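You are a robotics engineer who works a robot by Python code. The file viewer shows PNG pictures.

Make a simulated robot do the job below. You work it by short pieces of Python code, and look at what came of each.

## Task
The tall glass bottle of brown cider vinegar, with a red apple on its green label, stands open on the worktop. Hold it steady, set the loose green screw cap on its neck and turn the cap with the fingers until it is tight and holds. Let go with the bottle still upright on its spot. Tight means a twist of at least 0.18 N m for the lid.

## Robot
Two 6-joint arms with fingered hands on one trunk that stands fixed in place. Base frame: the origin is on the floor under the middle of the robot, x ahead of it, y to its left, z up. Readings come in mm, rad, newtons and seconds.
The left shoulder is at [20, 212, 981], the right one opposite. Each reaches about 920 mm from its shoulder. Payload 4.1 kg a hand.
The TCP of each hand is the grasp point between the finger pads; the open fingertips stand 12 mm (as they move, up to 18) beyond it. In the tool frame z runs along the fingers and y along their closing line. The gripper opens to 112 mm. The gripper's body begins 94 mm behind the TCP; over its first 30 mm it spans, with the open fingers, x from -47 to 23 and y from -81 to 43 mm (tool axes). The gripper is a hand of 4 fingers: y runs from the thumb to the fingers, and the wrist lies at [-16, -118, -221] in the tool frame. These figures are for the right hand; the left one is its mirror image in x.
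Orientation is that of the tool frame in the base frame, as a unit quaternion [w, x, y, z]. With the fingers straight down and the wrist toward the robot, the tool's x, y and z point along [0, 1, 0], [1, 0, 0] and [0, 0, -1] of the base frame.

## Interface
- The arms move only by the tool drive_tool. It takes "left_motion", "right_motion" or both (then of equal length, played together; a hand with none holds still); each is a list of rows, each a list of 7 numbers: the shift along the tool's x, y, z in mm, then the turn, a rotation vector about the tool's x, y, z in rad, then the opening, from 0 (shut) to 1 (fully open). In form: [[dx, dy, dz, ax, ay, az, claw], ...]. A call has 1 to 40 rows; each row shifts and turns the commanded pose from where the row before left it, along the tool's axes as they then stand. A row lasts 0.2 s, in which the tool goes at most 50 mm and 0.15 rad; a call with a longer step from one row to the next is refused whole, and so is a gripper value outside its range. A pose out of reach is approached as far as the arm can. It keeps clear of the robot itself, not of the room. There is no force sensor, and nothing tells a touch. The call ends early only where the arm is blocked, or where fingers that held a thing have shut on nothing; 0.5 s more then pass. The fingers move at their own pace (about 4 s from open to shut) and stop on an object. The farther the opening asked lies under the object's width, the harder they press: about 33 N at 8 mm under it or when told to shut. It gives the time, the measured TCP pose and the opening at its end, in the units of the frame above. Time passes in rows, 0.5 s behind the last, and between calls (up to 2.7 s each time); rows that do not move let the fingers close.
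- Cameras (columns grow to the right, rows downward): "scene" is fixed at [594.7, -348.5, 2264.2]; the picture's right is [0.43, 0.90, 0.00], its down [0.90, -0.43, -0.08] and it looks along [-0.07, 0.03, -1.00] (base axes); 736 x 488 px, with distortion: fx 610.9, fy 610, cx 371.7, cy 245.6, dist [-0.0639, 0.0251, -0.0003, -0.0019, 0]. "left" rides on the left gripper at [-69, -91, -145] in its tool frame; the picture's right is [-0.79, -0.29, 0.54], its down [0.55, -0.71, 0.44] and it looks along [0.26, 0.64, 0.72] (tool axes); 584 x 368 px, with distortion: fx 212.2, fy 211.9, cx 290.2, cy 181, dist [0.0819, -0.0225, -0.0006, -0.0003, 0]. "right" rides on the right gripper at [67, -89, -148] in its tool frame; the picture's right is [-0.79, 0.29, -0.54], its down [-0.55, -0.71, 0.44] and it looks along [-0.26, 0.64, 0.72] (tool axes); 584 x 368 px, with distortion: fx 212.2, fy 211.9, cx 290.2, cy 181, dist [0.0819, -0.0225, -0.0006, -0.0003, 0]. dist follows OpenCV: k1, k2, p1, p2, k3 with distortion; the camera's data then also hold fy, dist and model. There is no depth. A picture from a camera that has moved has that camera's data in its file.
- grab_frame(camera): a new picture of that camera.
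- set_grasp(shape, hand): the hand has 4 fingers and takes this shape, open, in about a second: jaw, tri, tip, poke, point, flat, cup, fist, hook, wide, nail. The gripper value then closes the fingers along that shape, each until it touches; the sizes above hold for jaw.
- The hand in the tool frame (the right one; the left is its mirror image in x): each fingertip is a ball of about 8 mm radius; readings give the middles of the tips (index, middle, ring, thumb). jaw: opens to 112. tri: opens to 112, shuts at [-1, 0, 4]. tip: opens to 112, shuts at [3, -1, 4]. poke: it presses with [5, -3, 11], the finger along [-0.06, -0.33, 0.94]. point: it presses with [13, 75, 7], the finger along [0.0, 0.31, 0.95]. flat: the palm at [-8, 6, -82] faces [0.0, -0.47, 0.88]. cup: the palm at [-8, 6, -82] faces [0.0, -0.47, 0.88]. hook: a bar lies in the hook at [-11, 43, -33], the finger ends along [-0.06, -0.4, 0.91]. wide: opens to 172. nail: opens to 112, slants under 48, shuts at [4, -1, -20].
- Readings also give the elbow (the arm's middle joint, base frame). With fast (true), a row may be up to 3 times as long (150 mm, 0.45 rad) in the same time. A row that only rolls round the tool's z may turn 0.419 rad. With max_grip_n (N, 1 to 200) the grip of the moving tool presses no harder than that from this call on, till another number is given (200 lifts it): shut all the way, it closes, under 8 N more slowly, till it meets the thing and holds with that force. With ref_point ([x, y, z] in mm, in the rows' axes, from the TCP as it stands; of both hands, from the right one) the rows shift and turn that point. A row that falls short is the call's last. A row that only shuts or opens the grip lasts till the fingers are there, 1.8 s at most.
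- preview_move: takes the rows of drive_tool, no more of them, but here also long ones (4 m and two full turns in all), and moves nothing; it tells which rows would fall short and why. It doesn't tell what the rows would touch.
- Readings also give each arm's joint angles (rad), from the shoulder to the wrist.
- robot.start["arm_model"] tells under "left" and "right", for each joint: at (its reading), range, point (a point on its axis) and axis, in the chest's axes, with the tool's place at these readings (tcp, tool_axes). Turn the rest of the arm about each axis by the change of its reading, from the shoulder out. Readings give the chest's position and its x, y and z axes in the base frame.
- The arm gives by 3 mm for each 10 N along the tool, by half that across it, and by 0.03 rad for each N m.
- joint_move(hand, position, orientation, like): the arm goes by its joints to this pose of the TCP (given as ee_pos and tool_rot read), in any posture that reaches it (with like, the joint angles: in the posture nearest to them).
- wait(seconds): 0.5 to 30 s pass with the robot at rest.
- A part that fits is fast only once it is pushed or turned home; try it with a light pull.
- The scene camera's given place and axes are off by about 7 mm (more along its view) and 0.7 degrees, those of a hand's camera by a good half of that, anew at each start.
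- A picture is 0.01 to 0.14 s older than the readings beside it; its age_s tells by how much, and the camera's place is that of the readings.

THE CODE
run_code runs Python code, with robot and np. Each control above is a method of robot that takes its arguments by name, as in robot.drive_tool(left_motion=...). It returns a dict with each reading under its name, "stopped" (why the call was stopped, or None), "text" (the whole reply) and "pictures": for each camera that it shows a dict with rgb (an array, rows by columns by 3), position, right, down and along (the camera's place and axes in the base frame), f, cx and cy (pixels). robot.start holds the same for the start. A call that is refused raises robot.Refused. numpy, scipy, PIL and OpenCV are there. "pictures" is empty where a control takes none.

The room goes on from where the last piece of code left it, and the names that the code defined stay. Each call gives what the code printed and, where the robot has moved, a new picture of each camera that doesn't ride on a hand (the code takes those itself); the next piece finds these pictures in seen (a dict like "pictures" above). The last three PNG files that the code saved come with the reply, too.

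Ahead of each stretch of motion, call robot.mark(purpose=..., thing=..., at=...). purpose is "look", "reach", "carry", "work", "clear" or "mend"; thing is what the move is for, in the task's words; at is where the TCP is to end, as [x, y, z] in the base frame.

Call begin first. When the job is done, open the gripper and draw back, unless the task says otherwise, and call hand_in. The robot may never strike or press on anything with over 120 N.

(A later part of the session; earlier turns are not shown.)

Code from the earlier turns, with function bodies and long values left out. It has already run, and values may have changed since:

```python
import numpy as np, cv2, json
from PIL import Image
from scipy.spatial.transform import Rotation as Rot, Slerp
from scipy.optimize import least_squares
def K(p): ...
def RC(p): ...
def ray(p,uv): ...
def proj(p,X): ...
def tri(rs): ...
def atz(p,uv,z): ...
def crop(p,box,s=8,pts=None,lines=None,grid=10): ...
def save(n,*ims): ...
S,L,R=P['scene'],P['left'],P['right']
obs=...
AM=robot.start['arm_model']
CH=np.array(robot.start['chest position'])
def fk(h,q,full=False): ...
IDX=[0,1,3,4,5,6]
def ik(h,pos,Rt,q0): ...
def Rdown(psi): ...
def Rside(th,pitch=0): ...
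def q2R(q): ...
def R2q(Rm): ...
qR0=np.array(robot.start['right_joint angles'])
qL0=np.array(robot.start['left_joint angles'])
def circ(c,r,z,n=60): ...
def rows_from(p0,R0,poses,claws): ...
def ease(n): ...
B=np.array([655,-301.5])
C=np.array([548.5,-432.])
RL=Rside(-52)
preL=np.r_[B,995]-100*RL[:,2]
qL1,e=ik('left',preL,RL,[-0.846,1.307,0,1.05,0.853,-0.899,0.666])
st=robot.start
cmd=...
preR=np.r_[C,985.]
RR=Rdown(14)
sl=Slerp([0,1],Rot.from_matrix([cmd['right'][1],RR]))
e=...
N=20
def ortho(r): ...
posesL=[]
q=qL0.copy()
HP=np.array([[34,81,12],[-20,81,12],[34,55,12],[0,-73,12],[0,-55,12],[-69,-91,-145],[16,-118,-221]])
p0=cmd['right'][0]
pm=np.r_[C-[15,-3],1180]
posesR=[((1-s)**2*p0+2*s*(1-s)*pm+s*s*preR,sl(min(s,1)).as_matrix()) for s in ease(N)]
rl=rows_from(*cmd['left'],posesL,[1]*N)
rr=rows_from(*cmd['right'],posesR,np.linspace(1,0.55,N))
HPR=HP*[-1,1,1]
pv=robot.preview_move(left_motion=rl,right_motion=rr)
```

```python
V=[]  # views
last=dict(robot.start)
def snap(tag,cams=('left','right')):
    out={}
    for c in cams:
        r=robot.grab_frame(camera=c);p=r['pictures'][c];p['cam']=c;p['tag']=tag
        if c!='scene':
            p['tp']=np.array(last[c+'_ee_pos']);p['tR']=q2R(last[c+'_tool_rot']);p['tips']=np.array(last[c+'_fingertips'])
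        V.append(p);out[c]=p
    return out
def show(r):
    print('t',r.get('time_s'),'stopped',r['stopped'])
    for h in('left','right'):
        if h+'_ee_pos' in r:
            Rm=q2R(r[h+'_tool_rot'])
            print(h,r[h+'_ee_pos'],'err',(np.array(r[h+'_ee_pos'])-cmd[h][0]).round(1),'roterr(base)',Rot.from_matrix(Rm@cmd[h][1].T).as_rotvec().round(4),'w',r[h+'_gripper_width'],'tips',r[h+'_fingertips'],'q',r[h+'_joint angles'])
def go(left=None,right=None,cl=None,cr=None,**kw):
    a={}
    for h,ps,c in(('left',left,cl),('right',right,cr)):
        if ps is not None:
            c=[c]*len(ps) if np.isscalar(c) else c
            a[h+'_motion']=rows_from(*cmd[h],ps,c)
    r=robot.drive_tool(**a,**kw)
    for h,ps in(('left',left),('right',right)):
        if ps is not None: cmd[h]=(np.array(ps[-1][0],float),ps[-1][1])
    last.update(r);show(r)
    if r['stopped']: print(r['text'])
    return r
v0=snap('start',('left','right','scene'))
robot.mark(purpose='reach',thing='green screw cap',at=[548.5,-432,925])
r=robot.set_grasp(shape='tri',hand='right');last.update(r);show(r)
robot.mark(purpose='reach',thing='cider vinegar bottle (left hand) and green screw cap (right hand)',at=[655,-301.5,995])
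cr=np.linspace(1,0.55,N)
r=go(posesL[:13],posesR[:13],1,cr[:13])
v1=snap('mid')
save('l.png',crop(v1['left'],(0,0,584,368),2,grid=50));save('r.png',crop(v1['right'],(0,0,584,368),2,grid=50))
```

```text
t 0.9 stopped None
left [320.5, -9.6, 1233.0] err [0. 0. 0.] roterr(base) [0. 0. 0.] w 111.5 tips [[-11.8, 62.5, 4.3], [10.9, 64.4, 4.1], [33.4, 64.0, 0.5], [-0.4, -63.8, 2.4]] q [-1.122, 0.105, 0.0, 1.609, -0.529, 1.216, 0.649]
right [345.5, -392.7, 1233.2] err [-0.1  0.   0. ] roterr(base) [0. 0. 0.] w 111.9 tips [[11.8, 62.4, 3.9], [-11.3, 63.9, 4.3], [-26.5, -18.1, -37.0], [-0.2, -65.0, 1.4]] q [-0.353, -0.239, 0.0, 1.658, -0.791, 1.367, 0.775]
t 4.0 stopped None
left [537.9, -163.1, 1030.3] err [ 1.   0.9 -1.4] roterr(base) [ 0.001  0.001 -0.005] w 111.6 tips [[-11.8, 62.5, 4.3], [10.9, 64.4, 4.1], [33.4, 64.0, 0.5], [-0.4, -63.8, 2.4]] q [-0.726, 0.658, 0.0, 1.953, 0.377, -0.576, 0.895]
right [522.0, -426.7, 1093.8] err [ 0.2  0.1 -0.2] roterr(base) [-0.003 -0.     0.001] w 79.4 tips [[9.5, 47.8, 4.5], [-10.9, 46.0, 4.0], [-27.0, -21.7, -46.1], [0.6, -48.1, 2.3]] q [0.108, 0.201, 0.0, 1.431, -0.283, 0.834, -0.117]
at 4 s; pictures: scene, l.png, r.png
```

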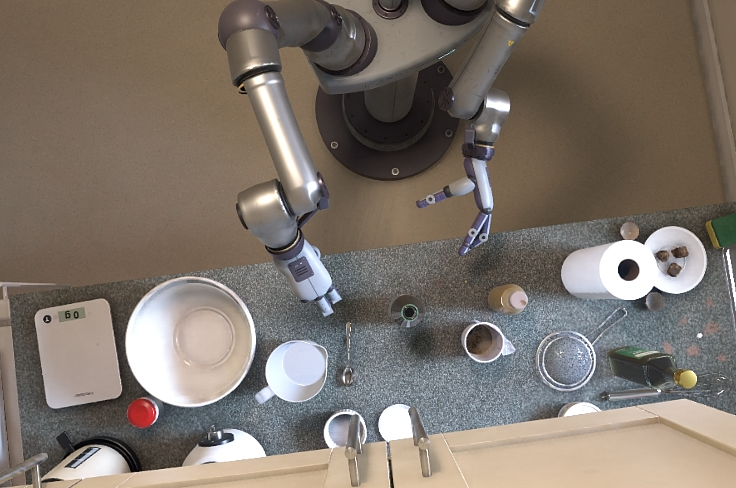

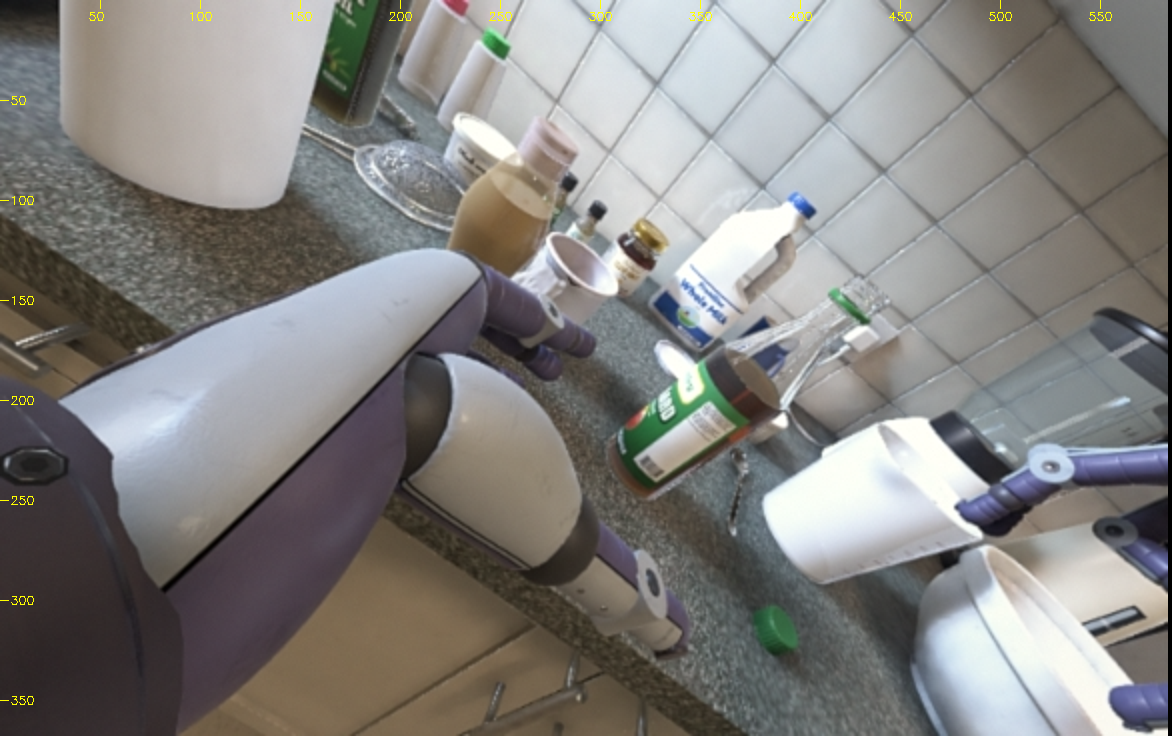

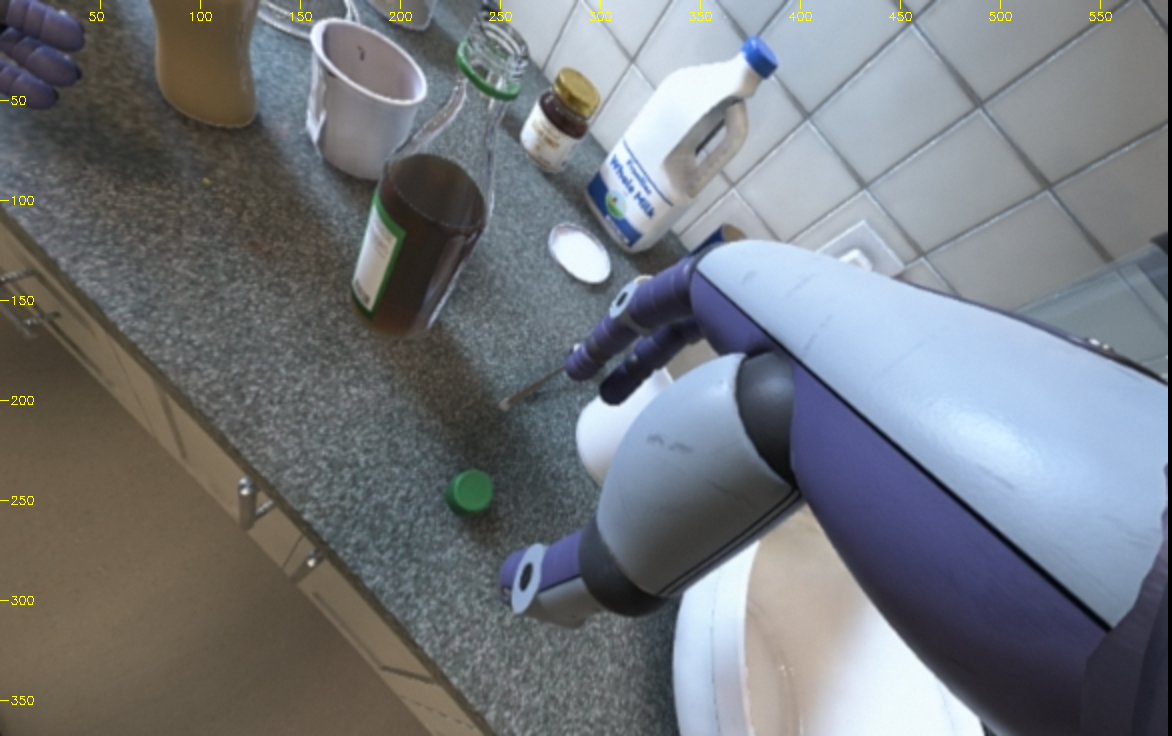

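```python
x,res=tri([ray(S,(328.2,291.2)),ray(v1['right'],(237.5,244)),ray(v1['left'],(390,314))]);print(x,res)
assert abs(x[2]-922)<15
r=go(posesL[13:],posesR[13:],1,cr[13:])
v2=snap('pre',('left','right','scene'))
save('l.png',crop(v2['left'],(0,0,584,368),2,grid=50));save('r.png',crop(v2['right'],(0,0,584,368),2,grid=50))
```

```text
[ 547.787 -432.225  933.773] [1.8, 0.2, 1.6]
t 5.9 stopped None
left [593.2, -223.6, 995.3] err [-0.2 -0.9  0.3] roterr(base) [ 0.004 -0.001 -0.005] w 111.6 tips [[-11.8, 62.5, 4.3], [10.9, 64.4, 4.1], [33.4, 64.0, 0.5], [-0.4, -63.8, 2.4]] q [-0.843, 1.089, 0.0, 1.621, 0.661, -1.127, 0.969]
right [550.7, -432.2, 984.4] err [ 2.2 -0.2 -0.6] roterr(base) [ 0.     0.    -0.001] w 61.2 tips [[9.8, 37.4, 4.4], [-11.2, 39.0, 4.5], [-26.9, -20.7, -44.6], [0.0, -39.2, 3.2]] q [0.251, 0.368, 0.0, 1.44, 0.023, 0.691, -0.621]
at 6 s; pictures: scene, l.png, r.png
```

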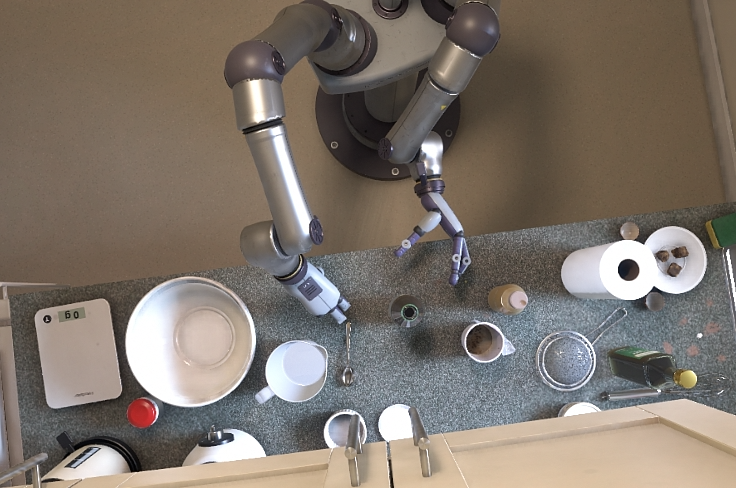

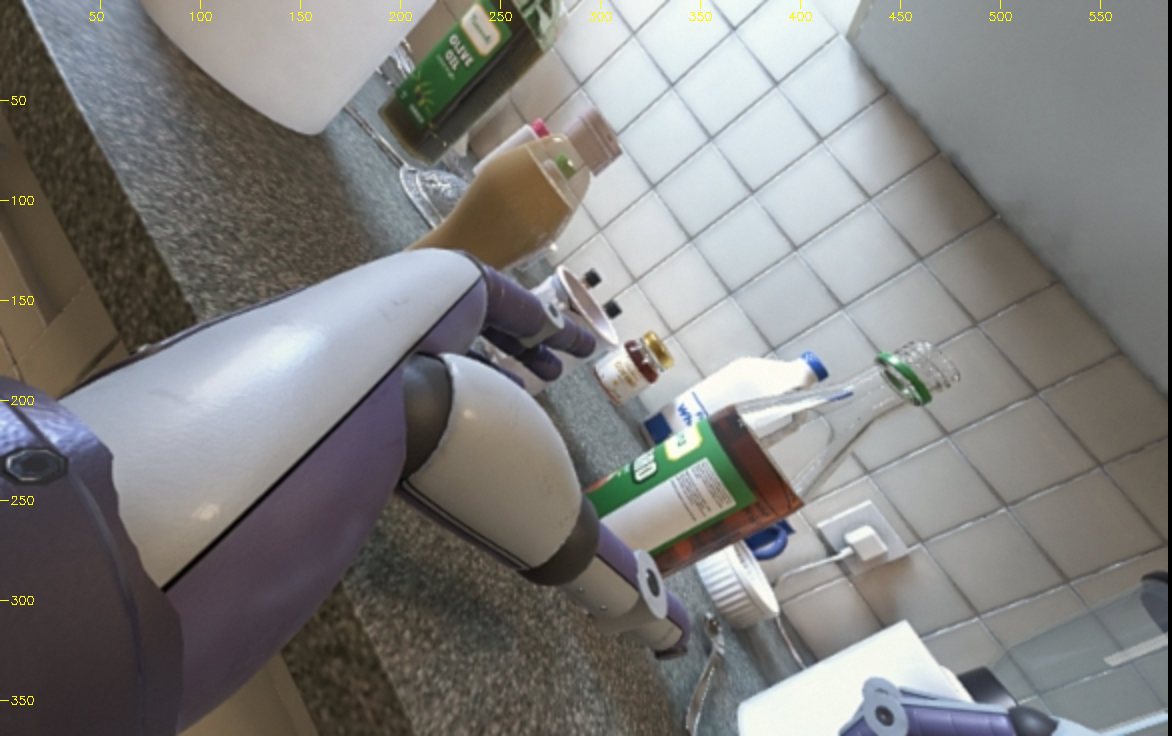

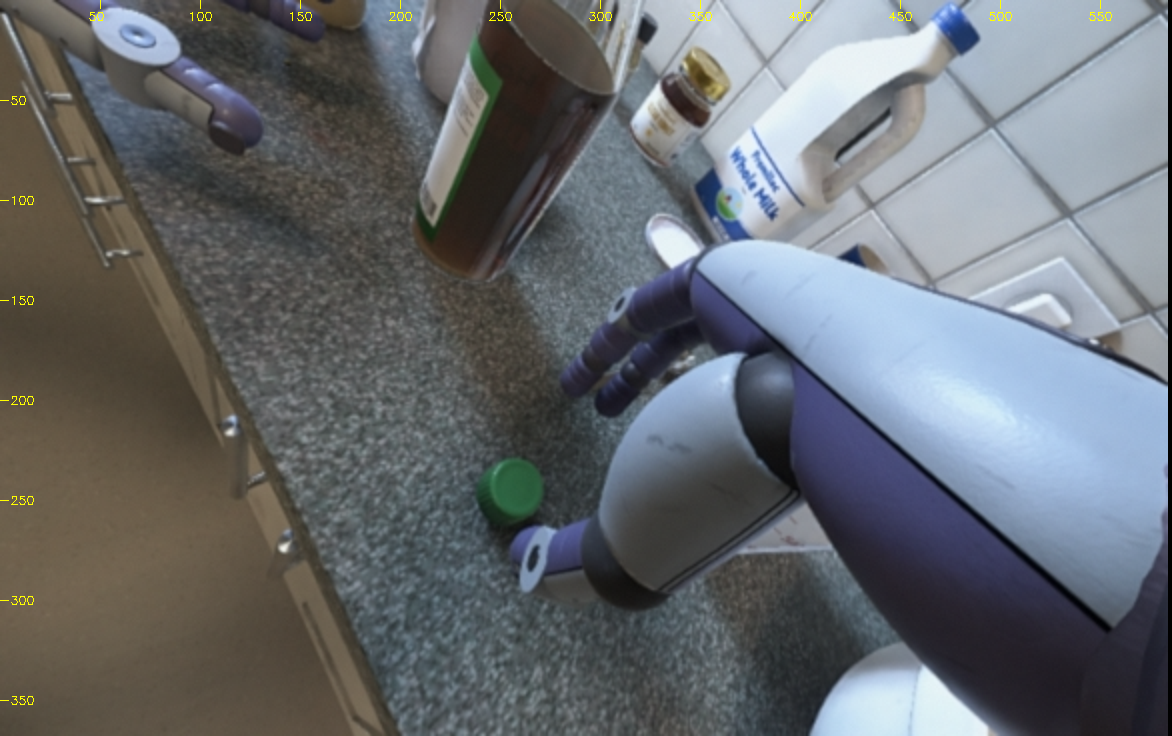

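```python
for i,p in enumerate(V): print(i,p['cam'],p['tag'], (p['tR'].T@(p['position']-p['tp'])).round(1) if 'tp' in p else '')
def gray(p): return cv2.cvtColor(p['rgb'],cv2.COLOR_RGB2GRAY).astype(np.float32)
def warp(p,O,U,W,nu,nw,img=None):
    a,b=np.meshgrid(np.arange(nu),np.arange(nw));X=O+a[...,None]*U+b[...,None]*W
    c=(X-p['position'])@RC(p);z=np.maximum(c[...,2],1e-3);x=c[...,0]/z;y=c[...,1]/z;r2=x*x+y*y
    k1,k2,p1,p2,_=p['dist'];d=1+k1*r2+k2*r2*r2
    u=(x*d+2*p1*x*y+p2*(r2+2*x*x))*p['f']+p['cx'];v=(y*d+p1*(r2+2*y*y)+2*p2*x*y)*p['fy']+p['cy']
    u[r2>3]=-100
    return cv2.remap(p['rgb'] if img is None else img,u.astype(np.float32),v.astype(np.float32),cv2.INTER_CUBIC)
O=np.array([420,-620,913.]);ims=[warp(p,O,np.array([0,1.,0]),np.array([1.,0,0]),620,450) for p in V]
Image.fromarray(np.vstack([np.hstack([ims[0],ims[3],ims[5]]),np.hstack([ims[1],ims[4],ims[6]]),np.hstack([ims[2],ims[7],ims[7]*0])])).save('o.png')
nrm=np.array([732,-240,0.]);nrm/=np.linalg.norm(nrm);tg=np.array([nrm[1],-nrm[0],0]);print(nrm,nrm@[420,-565,0])
O=nrm*1180+tg*-500+[0,0,1500];ims=[warp(p,O,tg*2,np.array([0,0,-2.]),620,300) for p in V]
Image.fromarray(np.vstack([np.hstack([ims[0],ims[3],ims[5]]),np.hstack([ims[1],ims[4],ims[6]])])).save('w.png')
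```

```text
0 left start [ -71.   -89.8 -144.4]
1 right start [  64.8  -88.9 -148. ]
2 scene start 
3 left mid [ -68.   -92.9 -144.4]
4 right mid [  66.2  -88.2 -148.8]
5 left pre [ -69.   -91.3 -145. ]
6 right pre [  66.3  -90.6 -147.6]
7 scene pre 
[ 0.95  -0.312  0.   ] 575.1225352908449
at 6 s; pictures: o.png, w.png
```

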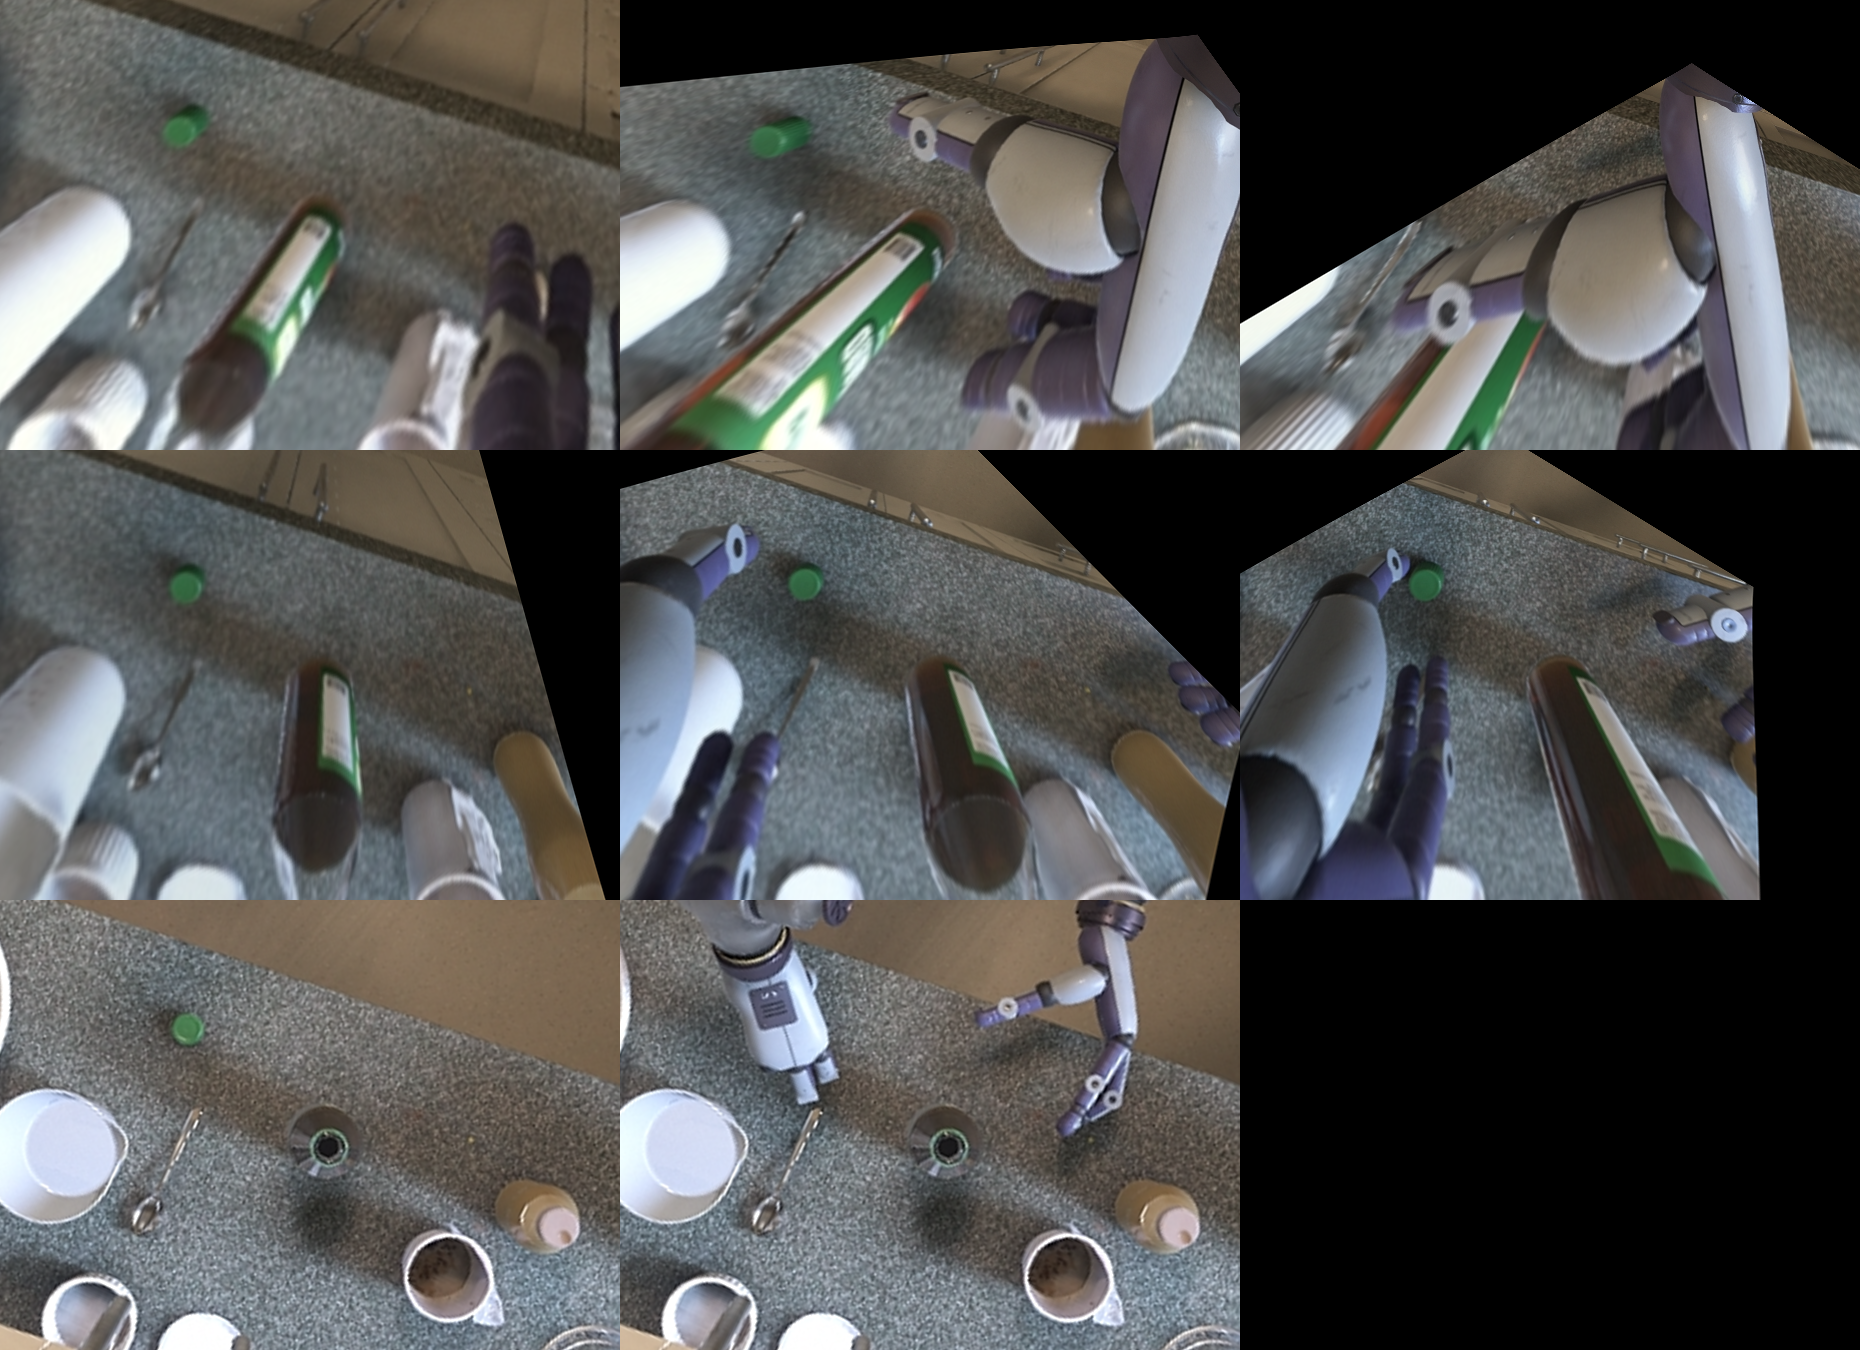

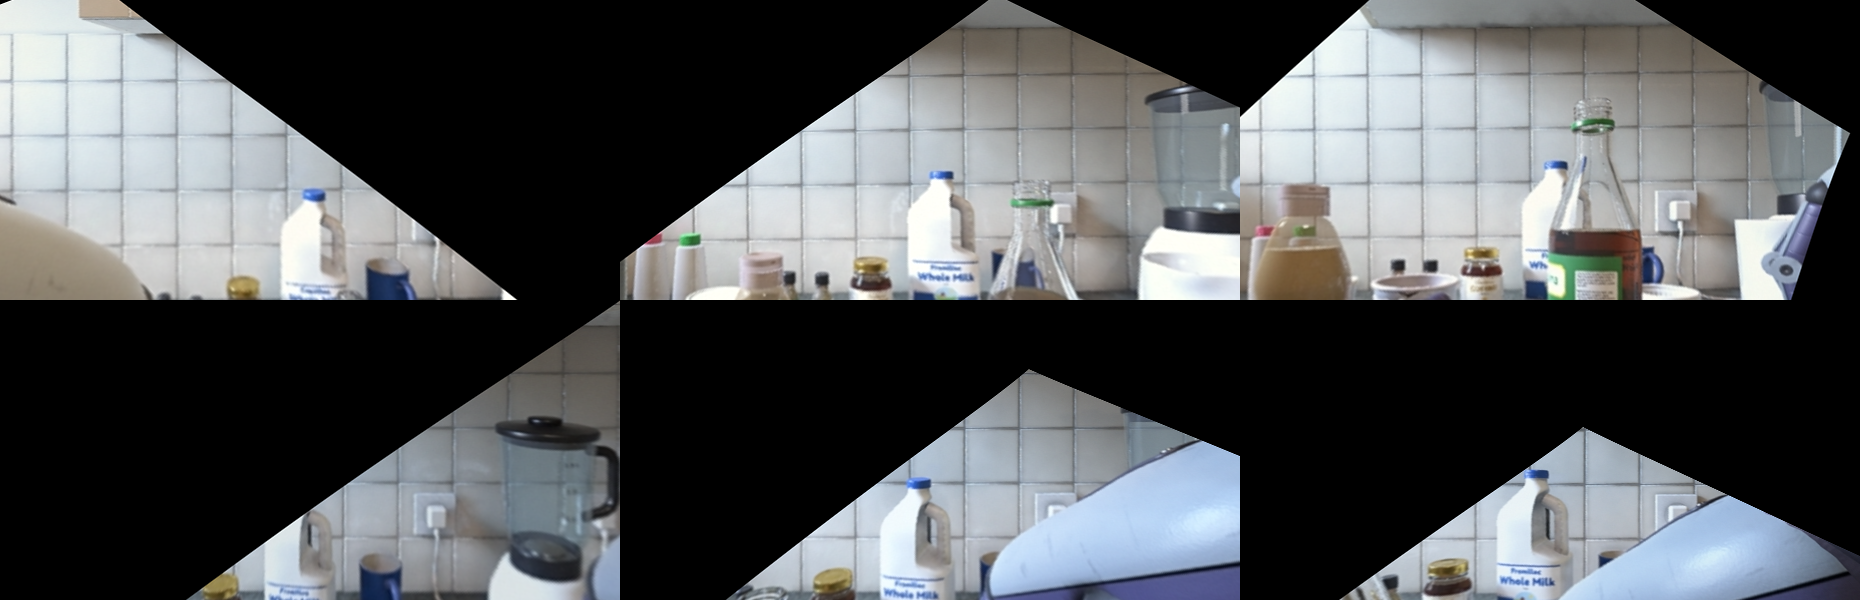

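```python
import itertools
def bp(im,s1,s2):
    g=cv2.cvtColor(im,cv2.COLOR_RGB2GRAY).astype(np.float32);m=(g>0).astype(np.uint8)
    g=np.log(g+8);d=cv2.GaussianBlur(g,(0,0),s1)-cv2.GaussianBlur(g,(0,0),s2)
    d/=np.sqrt(cv2.GaussianBlur(d*d,(0,0),8))+0.004
    return d,cv2.erode(m,np.ones((9,9),np.uint8))
def match_plane(i,j,O,U,W,nu,nw,h,sr,step,s1,s2,thr,views=None,gap=0.1):
    views=views or V
    a,ma=bp(warp(views[i],O,U,W,nu,nw),s1,s2);b,mb=bp(warp(views[j],O,U,W,nu,nw),s1,s2);out=[]
    for y in range(h+sr,nw-h-sr,step):
        for x in range(h+sr,nu-h-sr,step):
            if ma[y-h:y+h+1,x-h:x+h+1].min()==0 or mb[y-h:y+h+1,x-h:x+h+1].min()==0: continue
            c=cv2.matchTemplate(b[y-h-sr:y+h+sr+1,x-h-sr:x+h+sr+1],a[y-h:y+h+1,x-h:x+h+1],cv2.TM_CCOEFF_NORMED)
            _,mx,_,(u,v)=cv2.minMaxLoc(c)
            if mx<thr or min(u,v)==0 or max(u,v)==2*sr: continue
            c2=c.copy();c2[max(0,v-4):v+5,max(0,u-4):u+5]=-1
            if c2.max()>mx-gap: continue
            du=0.5*(c[v,u-1]-c[v,u+1])/(c[v,u-1]-2*mx+c[v,u+1]);dv=0.5*(c[v-1,u]-c[v+1,u])/(c[v-1,u]-2*mx+c[v+1,u])
            X=O+x*U+y*W;Y=X+(u+du-sr)*U+(v+dv-sr)*W
            out.append((i,j,proj(views[i],X)[0],proj(views[j],Y)[0],mx,X,Y-X))
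    return out
MT=[];MW=[]
ids=[0,1,2,3,4,5,6]
for i,j in itertools.combinations(ids,2):
    m=match_plane(i,j,nrm*560+tg*-450+[0,0,915],tg*1.2,nrm*1.2,800,360,18,14,16,1.0,3.5,0.42,gap=0.15)
    MT+=m
    if m: print('T',i,j,len(m),np.median([k[6] for k in m],axis=0).round(1),np.std([k[6] for k in m],axis=0).round(1))
    if 2 in(i,j): continue
    m=match_plane(i,j,nrm*1180+tg*-600+[0,0,1480],tg*2,np.array([0,0,-2.]),720,270,16,14,13,1.2,4,0.65,gap=0.15)
    MW+=m
    if m: print('W',i,j,len(m),np.median([k[6] for k in m],axis=0).round(1),np.std([k[6] for k in m],axis=0).round(1))
```

```text
T 0 1 216 [10.9 -5.1  0. ] [3.1 3.  0. ]
W 0 1 4 [-1.1 -3.2 13.3] [0.7 2.2 0.5]
T 0 2 146 [12.9 -5.7  0. ] [3.1 5.2 0. ]
T 0 3 4 [ 11.  -16.7   0. ] [0.8 1.3 0. ]
W 0 3 45 [-3.  -9.1 11.5] [1.1 3.4 3.9]
T 0 4 138 [11.5 -6.4  0. ] [2.3 2.3 0. ]
W 0 4 4 [-2.3 -6.9 14. ] [0.9 2.7 0.3]
T 0 5 4 [-4.1  6.6  0. ] [7.4 4.4 0. ]
W 0 5 82 [ -3.5 -10.7  13.8] [0.9 2.8 2.2]
T 0 6 114 [10.1 -6.2  0. ] [2.4 2.2 0. ]
W 0 6 1 [-2.4 -7.4 11.7] [0. 0. 0.]
T 1 2 287 [ 2.3 -1.2  0. ] [1.9 2.1 0. ]
T 1 3 126 [  2.4 -11.4   0. ] [1.6 1.8 0. ]
W 1 3 18 [0.1 0.5 0.4] [1.2 3.7 1.2]
T 1 4 262 [-0.4 -2.4  0. ] [1.2 0.5 0. ]
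W 1 4 19 [-0.7 -2.1 -0.5] [0.1 0.3 0.8]
T 1 5 15 [  7.7 -11.2   0. ] [0.9 0.8 0. ]
W 1 5 29 [-0.6 -1.8  4.5] [0.9 2.7 1.9]
T 1 6 164 [-2.4 -2.7  0. ] [1.1 1.3 0. ]
W 1 6 7 [-1.1 -3.3 -3.9] [0.1 0.2 0.6]
T 2 3 139 [-0.4 -9.3  0. ] [3.2 1.8 0. ]
T 2 4 266 [-2.6 -1.5  0. ] [1.6 2.  0. ]
T 2 5 93 [  3.9 -13.9   0. ] [2.  1.6 0. ]
T 2 6 179 [-4.9 -2.1  0. ] [3.2 2.9 0. ]
T 3 4 111 [-2.5  8.3  0. ] [2.5 2.  0. ]
W 3 4 27 [-1.  -3.   0.9] [0.6 1.9 1. ]
T 3 5 81 [10.7  1.1  0. ] [3.7 3.6 0. ]
W 3 5 126 [-0.4 -1.3  4.3] [1.4 4.3 4.5]
T 3 6 86 [-4.3  7.7  0. ] [0.9 2.6 0. ]
W 3 6 4 [ 0.2  0.7 -0.4] [0.4 1.3 1.1]
T 4 5 23 [ 8.  -9.2  0. ] [2.8 1.3 0. ]
W 4 5 26 [0.5 1.4 3.6] [0.4 1.1 1.1]
T 4 6 183 [-2.2 -0.3  0. ] [1.8 1.7 0. ]
W 4 6 34 [-0.2 -0.5 -3. ] [1.6 4.8 8.6]
T 5 6 13 [-9.3  7.6  0. ] [5.5 4.6 0. ]
W 5 6 3 [-0.3 -0.9 -7.2] [0.2 0.7 0.5]
at 6 s; pictures: none, as the robot has not moved
```

```python
for i,p in enumerate(V):
    if 'tp' in p: print(i,p['cam'],Rot.from_matrix(p['tR'].T@RC(p)).as_rotvec().round(4).tolist())
def und(p,uv):
    n=cv2.undistortPointsIter(np.array(uv,float).reshape(-1,1,2),K(p),np.array(p['dist']),None,None,(3,100,1e-9))[:,0];return np.c_[n,np.ones(len(n))]
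CAMS=['left','right','scene']
def bundle(ids,MT,MW,sp=1.0,sr_=0.003,extra=None,x_extra=()):
    G=[]
    for kind,M in(('T',MT),('W',MW)):
        for (i,j) in sorted({(m[0],m[1]) for m in M}):
            mm=[m for m in M if m[0]==i and m[1]==j]
            if i in ids and j in ids: G.append((kind,i,j,und(V[i],[m[2] for m in mm]),und(V[j],[m[3] for m in mm])))
    n=len(ids)
    def poses(x):
        out={}
        for k,i in enumerate(ids):
            p=V[i];c=CAMS.index(p['cam']);m=x[6*c:6*c+6];e=x[21+6*k:27+6*k]*(p['cam']!='scene')
            R0=ortho(RC(p));out[i]=(p['position']+R0@(m[:3]+e[:3]),R0@Rot.from_rotvec((m[3:]+e[3:])/1000).as_matrix())
        return out
    def f(x,det=False):
        ps=poses(x);res=[]
        for kind,i,j,a,b in G:
            nn,d=(np.array([0,0,1.]),915+x[18]) if kind=='T' else (nrm*np.cos(x[19]/1000)+tg*np.sin(x[19]/1000),1180+x[20])
            (oi,Ri),(oj,Rj)=ps[i],ps[j]
            da=a@Ri.T;Xa=oi+da*((d-nn@oi)/(da@nn))[:,None];db=b@Rj.T;Xb=oj+db*((d-nn@oj)/(db@nn))[:,None]
            ca=(Xb-oi)@Ri;cb=(Xa-oj)@Rj
            ra=(ca[:,:2]/ca[:,2:]-a[:,:2])*V[i]['f'];rb=(cb[:,:2]/cb[:,2:]-b[:,:2])*V[j]['f']
            rr=ra if np.mean(ca[:,2])/V[i]['f']>np.mean(cb[:,2])/V[j]['f'] else rb
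            if det: print(kind,i,j,len(rr),np.median(np.linalg.norm(rr,axis=1)).round(2),end=' | ')
            rr=rr/0.3;s=np.linalg.norm(rr,axis=1,keepdims=True)+1e-9
            res.append((rr/s*np.sqrt(cs*cs*np.log1p((s/cs)**2))*0.4).ravel())
        for c,sg in enumerate([(2.5,4.5),(2.5,4.5),(7,9)]):
            res.append(x[6*c:6*c+3]/sg[0]/[1,1,1.5]);res.append(x[6*c+3:6*c+6]/sg[1])
        e=x[21:21+6*n].reshape(-1,6);res+= [(e[:,:3]/sp).ravel(),(e[:,3:]/sr_/1000).ravel()]
        if extra: res.append(extra(ps,x[21+6*n:]))
        return np.concatenate(res)
    x=np.r_[np.zeros(21+6*n),x_extra]
    for cs in(20,1.5):
        s=least_squares(f,x,max_nfev=30);x=s.x
    f(x,True);sd=np.sqrt(np.diag(np.linalg.inv(s.jac.T@s.jac)))
    print('\nmounts',x[:18].reshape(3,6).round(1),'\nsd',sd[:18].reshape(3,6).round(1),'\ntable',915+x[18],sd[18],'wall',x[19:21]);print(x[21:21+6*n].reshape(-1,6).round(1))
    out={}
    for i,(o,Rm) in poses(x).items(): out[i]=dict(V[i],position=o,right=Rm[:,0],down=Rm[:,1],along=Rm[:,2])
    return out,x
W_,xb=bundle(ids,MT,MW)
```

```text
0 left [-0.6117, -0.8229, -2.4647]
1 right [-0.6059, 0.8257, 2.4631]
3 left [-0.6133, -0.8281, -2.4627]
4 right [-0.6103, 0.8217, 2.4658]
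5 left [-0.6098, -0.8258, -2.4668]
6 right [-0.6068, 0.8271, 2.4652]
T 0 1 216 0.08 | T 0 2 146 0.08 | T 0 3 4 0.36 | T 0 4 138 0.08 | T 0 5 4 7.35 | T 0 6 114 0.08 | T 1 2 287 0.09 | T 1 3 126 0.09 | T 1 4 262 0.08 | T 1 5 15 0.15 | T 1 6 164 0.09 | T 2 3 139 0.11 | T 2 4 266 0.07 | T 2 5 93 0.13 | T 2 6 179 0.07 | T 3 4 111 0.11 | T 3 5 81 0.16 | T 3 6 86 0.09 | T 4 5 23 0.12 | T 4 6 183 0.06 | T 5 6 13 0.13 | W 0 1 4 0.18 | W 0 3 45 0.16 | W 0 4 4 0.21 | W 0 5 82 0.18 | W 0 6 1 0.18 | W 1 3 18 0.32 | W 1 4 19 0.24 | W 1 5 29 0.35 | W 1 6 7 0.29 | W 3 4 27 0.35 | W 3 5 126 0.18 | W 3 6 4 0.24 | W 4 5 26 0.21 | W 4 6 34 0.26 | W 5 6 3 0.39 | 
mounts [[-6.6 -0.8 -4.1  4.8 -3.2  5.9]
 [ 2.5  1.   2.4  3.2 -1.3 -3.4]
 [ 6.   0.6 10.3 -1.6 -6.1  0.7]] 
sd [[1.  0.9 1.7 1.8 1.9 1.9]
 [1.1 1.2 1.6 2.  1.9 2.1]
 [3.8 4.9 3.4 3.7 2.9 2.2]] 
table 910.6595158986604 1.518852197275654 wall [-1.806 11.89 ]
[[-0.5 -0.  -0.1  2.1 -0.7  0.3]
 [ 0.7 -0.   0.6 -0.   0.6 -0.4]
 [-0.   0.   0.   0.   0.  -0. ]
 [ 0.2 -0.4 -0.1  0.2  0.3  1.6]
 [-0.6  0.3  0.1  0.9 -1.  -0.2]
 [-0.7  0.2 -0.1 -0.1 -1.1  0.6]
 [ 0.4 -0.1 -0.5  0.6 -0.3 -0.9]]
at 6 s; pictures: none, as the robot has not moved
```

```python
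for k,o in obs.items():
    print(k,tri([ray(W_[i],u) for i,u in zip((2,0,1),o)]))
from skimage import measure
```

```text
captop (array([ 549.921, -433.916,  927.079]), [0.4, 1.3, 1.2])
ring (array([ 655.443, -303.418, 1126.052]), [1.2, 1.5, 0.3])
mouth (array([ 655.566, -303.258, 1139.135]), [1.4, 2.7, 1.6])
spoon (array([ 733.471, -475.943,  920.064]), [1.5, 1.9, 0.4])
Traceback (most recent call last):
  File "code12", line 4, in <module>
    from skimage import measure
ModuleNotFoundError: No module named 'skimage'
at 6 s; pictures: none, as the robot has not moved
```

```python
def green_contour(p,uv,h=26,s=8):
    x0,y0=int(uv[0])-h,int(uv[1])-h
    im=cv2.resize(p['rgb'][y0:y0+2*h,x0:x0+2*h].astype(np.float32),None,fx=s,fy=s,interpolation=cv2.INTER_CUBIC)
    g=(im[...,1]-0.5*(im[...,0]+im[...,2]))/(im[...,1]+10)
    top=np.median(g[h*s-16:h*s+16,h*s-16:h*s+16]);m=(g>0.5*(top+0.02)).astype(np.uint8)
    c=max(cv2.findContours(m,cv2.RETR_EXTERNAL,cv2.CHAIN_APPROX_NONE)[0],key=cv2.contourArea)[:,0]
    return (c+0.5)/s-0.5+[x0,y0]
ang=np.linspace(0,2*np.pi,36,endpoint=False);DIRS=np.c_[np.cos(ang),np.sin(ang)]
capC={i:green_contour(V[i],proj(W_[i],[548,-432,922])[0]) for i in(0,1,2,3,4,6)}
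def capmodel(x,ch=1.2): return np.vstack([circ(x[:2],x[2],x[3]),circ(x[:2],x[2],x[4]-ch),circ(x[:2],x[2]-ch,x[4])])
def f(x): return np.concatenate([(proj(W_[i],capmodel(x))@DIRS.T).max(0)-(c@DIRS.T).max(0)+x[5] for i,c in capC.items()])
s=least_squares(f,[548,-432,16,911,928,0]);print(s.x,s.fun.reshape(-1,36).std(1));cx_=s.x
ims=[]
for i in(3,4,6):
    u=proj(W_[i],[*cx_[:2],920])[0].astype(int)
    ims.append(crop(V[i],(u[0]-25,u[1]-25,u[0]+25,u[1]+25),10,lines=[proj(W_[i],circ(cx_[:2],cx_[2],z)) for z in cx_[3:5]]))
save('a.png',*ims)
def ball(p,X,r=8):
    d=X-p['position'];d/=np.linalg.norm(d);a=np.cross(d,[0.3,0.2,1]);a/=np.linalg.norm(a);b=np.cross(d,a);t=np.linspace(0,2*np.pi,40)
    return proj(p,X+r*(np.outer(np.cos(t),a)+np.outer(np.sin(t),b)))
def tipsW(p): return p['tp']+p['tips']@p['tR'].T
save('b.png',crop(V[6],(240,150,340,310),6,lines=[ball(W_[6],X) for X in tipsW(V[6])]),crop(V[5],(250,150,360,340),5,lines=[ball(W_[5],X) for X in tipsW(V[5])]),crop(V[6],(80,0,180,100),5,lines=[ball(W_[6],X) for X in tipsW(V[5])]))
```

```text
[ 550.388 -434.86    15.75   911.122  927.765   -0.069] [0.157 0.182 0.197 0.256 0.392 0.34 ]
at 6 s; pictures: a.png, b.png
```

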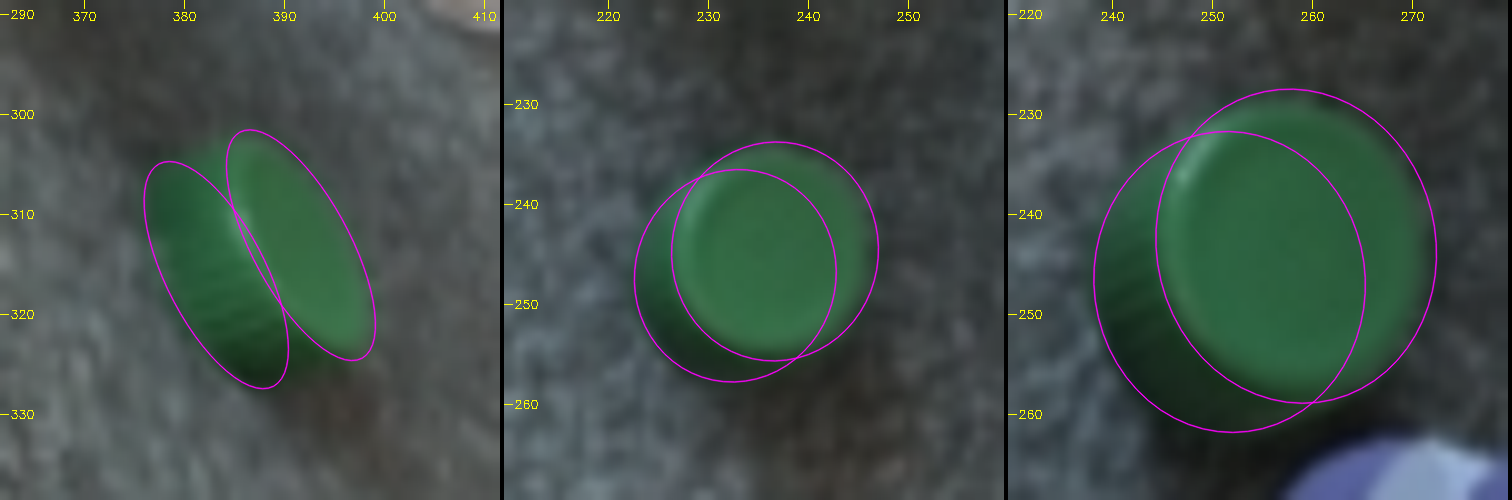

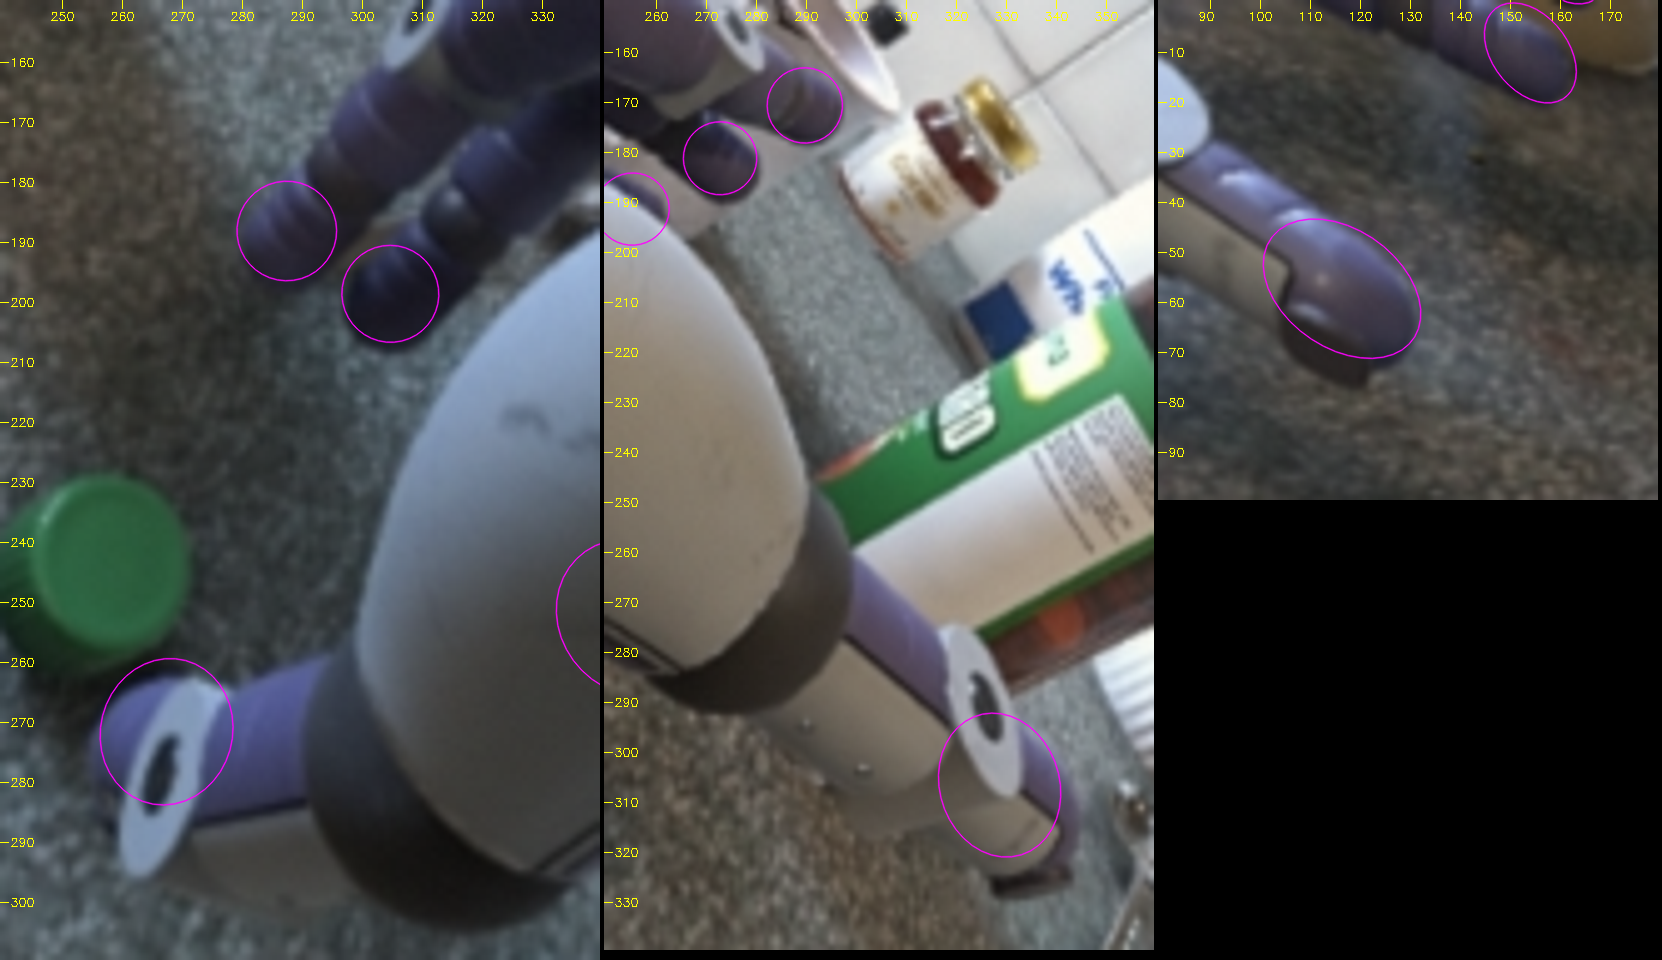

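```python
def elev(p,c,z0,z1,hw,s,rings=(),step=10):
    d=np.r_[np.array(c[:2])-p['position'][:2],0];d/=np.linalg.norm(d);U=np.array([d[1],-d[0],0])
    O=np.r_[c[:2],z1]-hw*U;im=warp(p,O,U/s,np.array([0,0,-1/s]),int(2*hw*s),int((z1-z0)*s)).copy()
    for z in range(int(np.ceil(z0/step)*step),int(z1),step):
        Y=int((z1-z)*s);cv2.line(im,(0,Y),(10,Y),(255,0,0),1);cv2.putText(im,str(z),(12,Y+4),0,0.4,(255,0,0),1)
    for x in range(-(hw//step)*step,hw,step):
        X=int((x+hw)*s);cv2.line(im,(X,0),(X,10),(255,0,0),1);cv2.putText(im,str(x),(X-8,22),0,0.4,(255,0,0),1)
    for rg in rings:
        X=rg if isinstance(rg,np.ndarray) else circ(c,*rg)
        v=X-p['position'];Y=p['position']+v*(((O-p['position'])@d)/(v@d))[:,None]
        cv2.polylines(im,[np.round(np.c_[(Y-O)@U,z1-Y[:,2]]*s*16).astype(np.int32)],False,(255,0,255),1,cv2.LINE_AA,4)
    return im
B=np.array([655.5,-303.4])
save('a.png',*[elev(W_[i],B,860,1160,55,3.5,[(33,912),(33,960),(33,1000),(33,1040),(15.75,1126)]) for i in(1,3,4,5,6)])
save('b.png',*[elev(W_[i],B,1095,1165,28,10) for i in(3,4,5)])
```

```text
at 6 s; pictures: a.png, b.png
```

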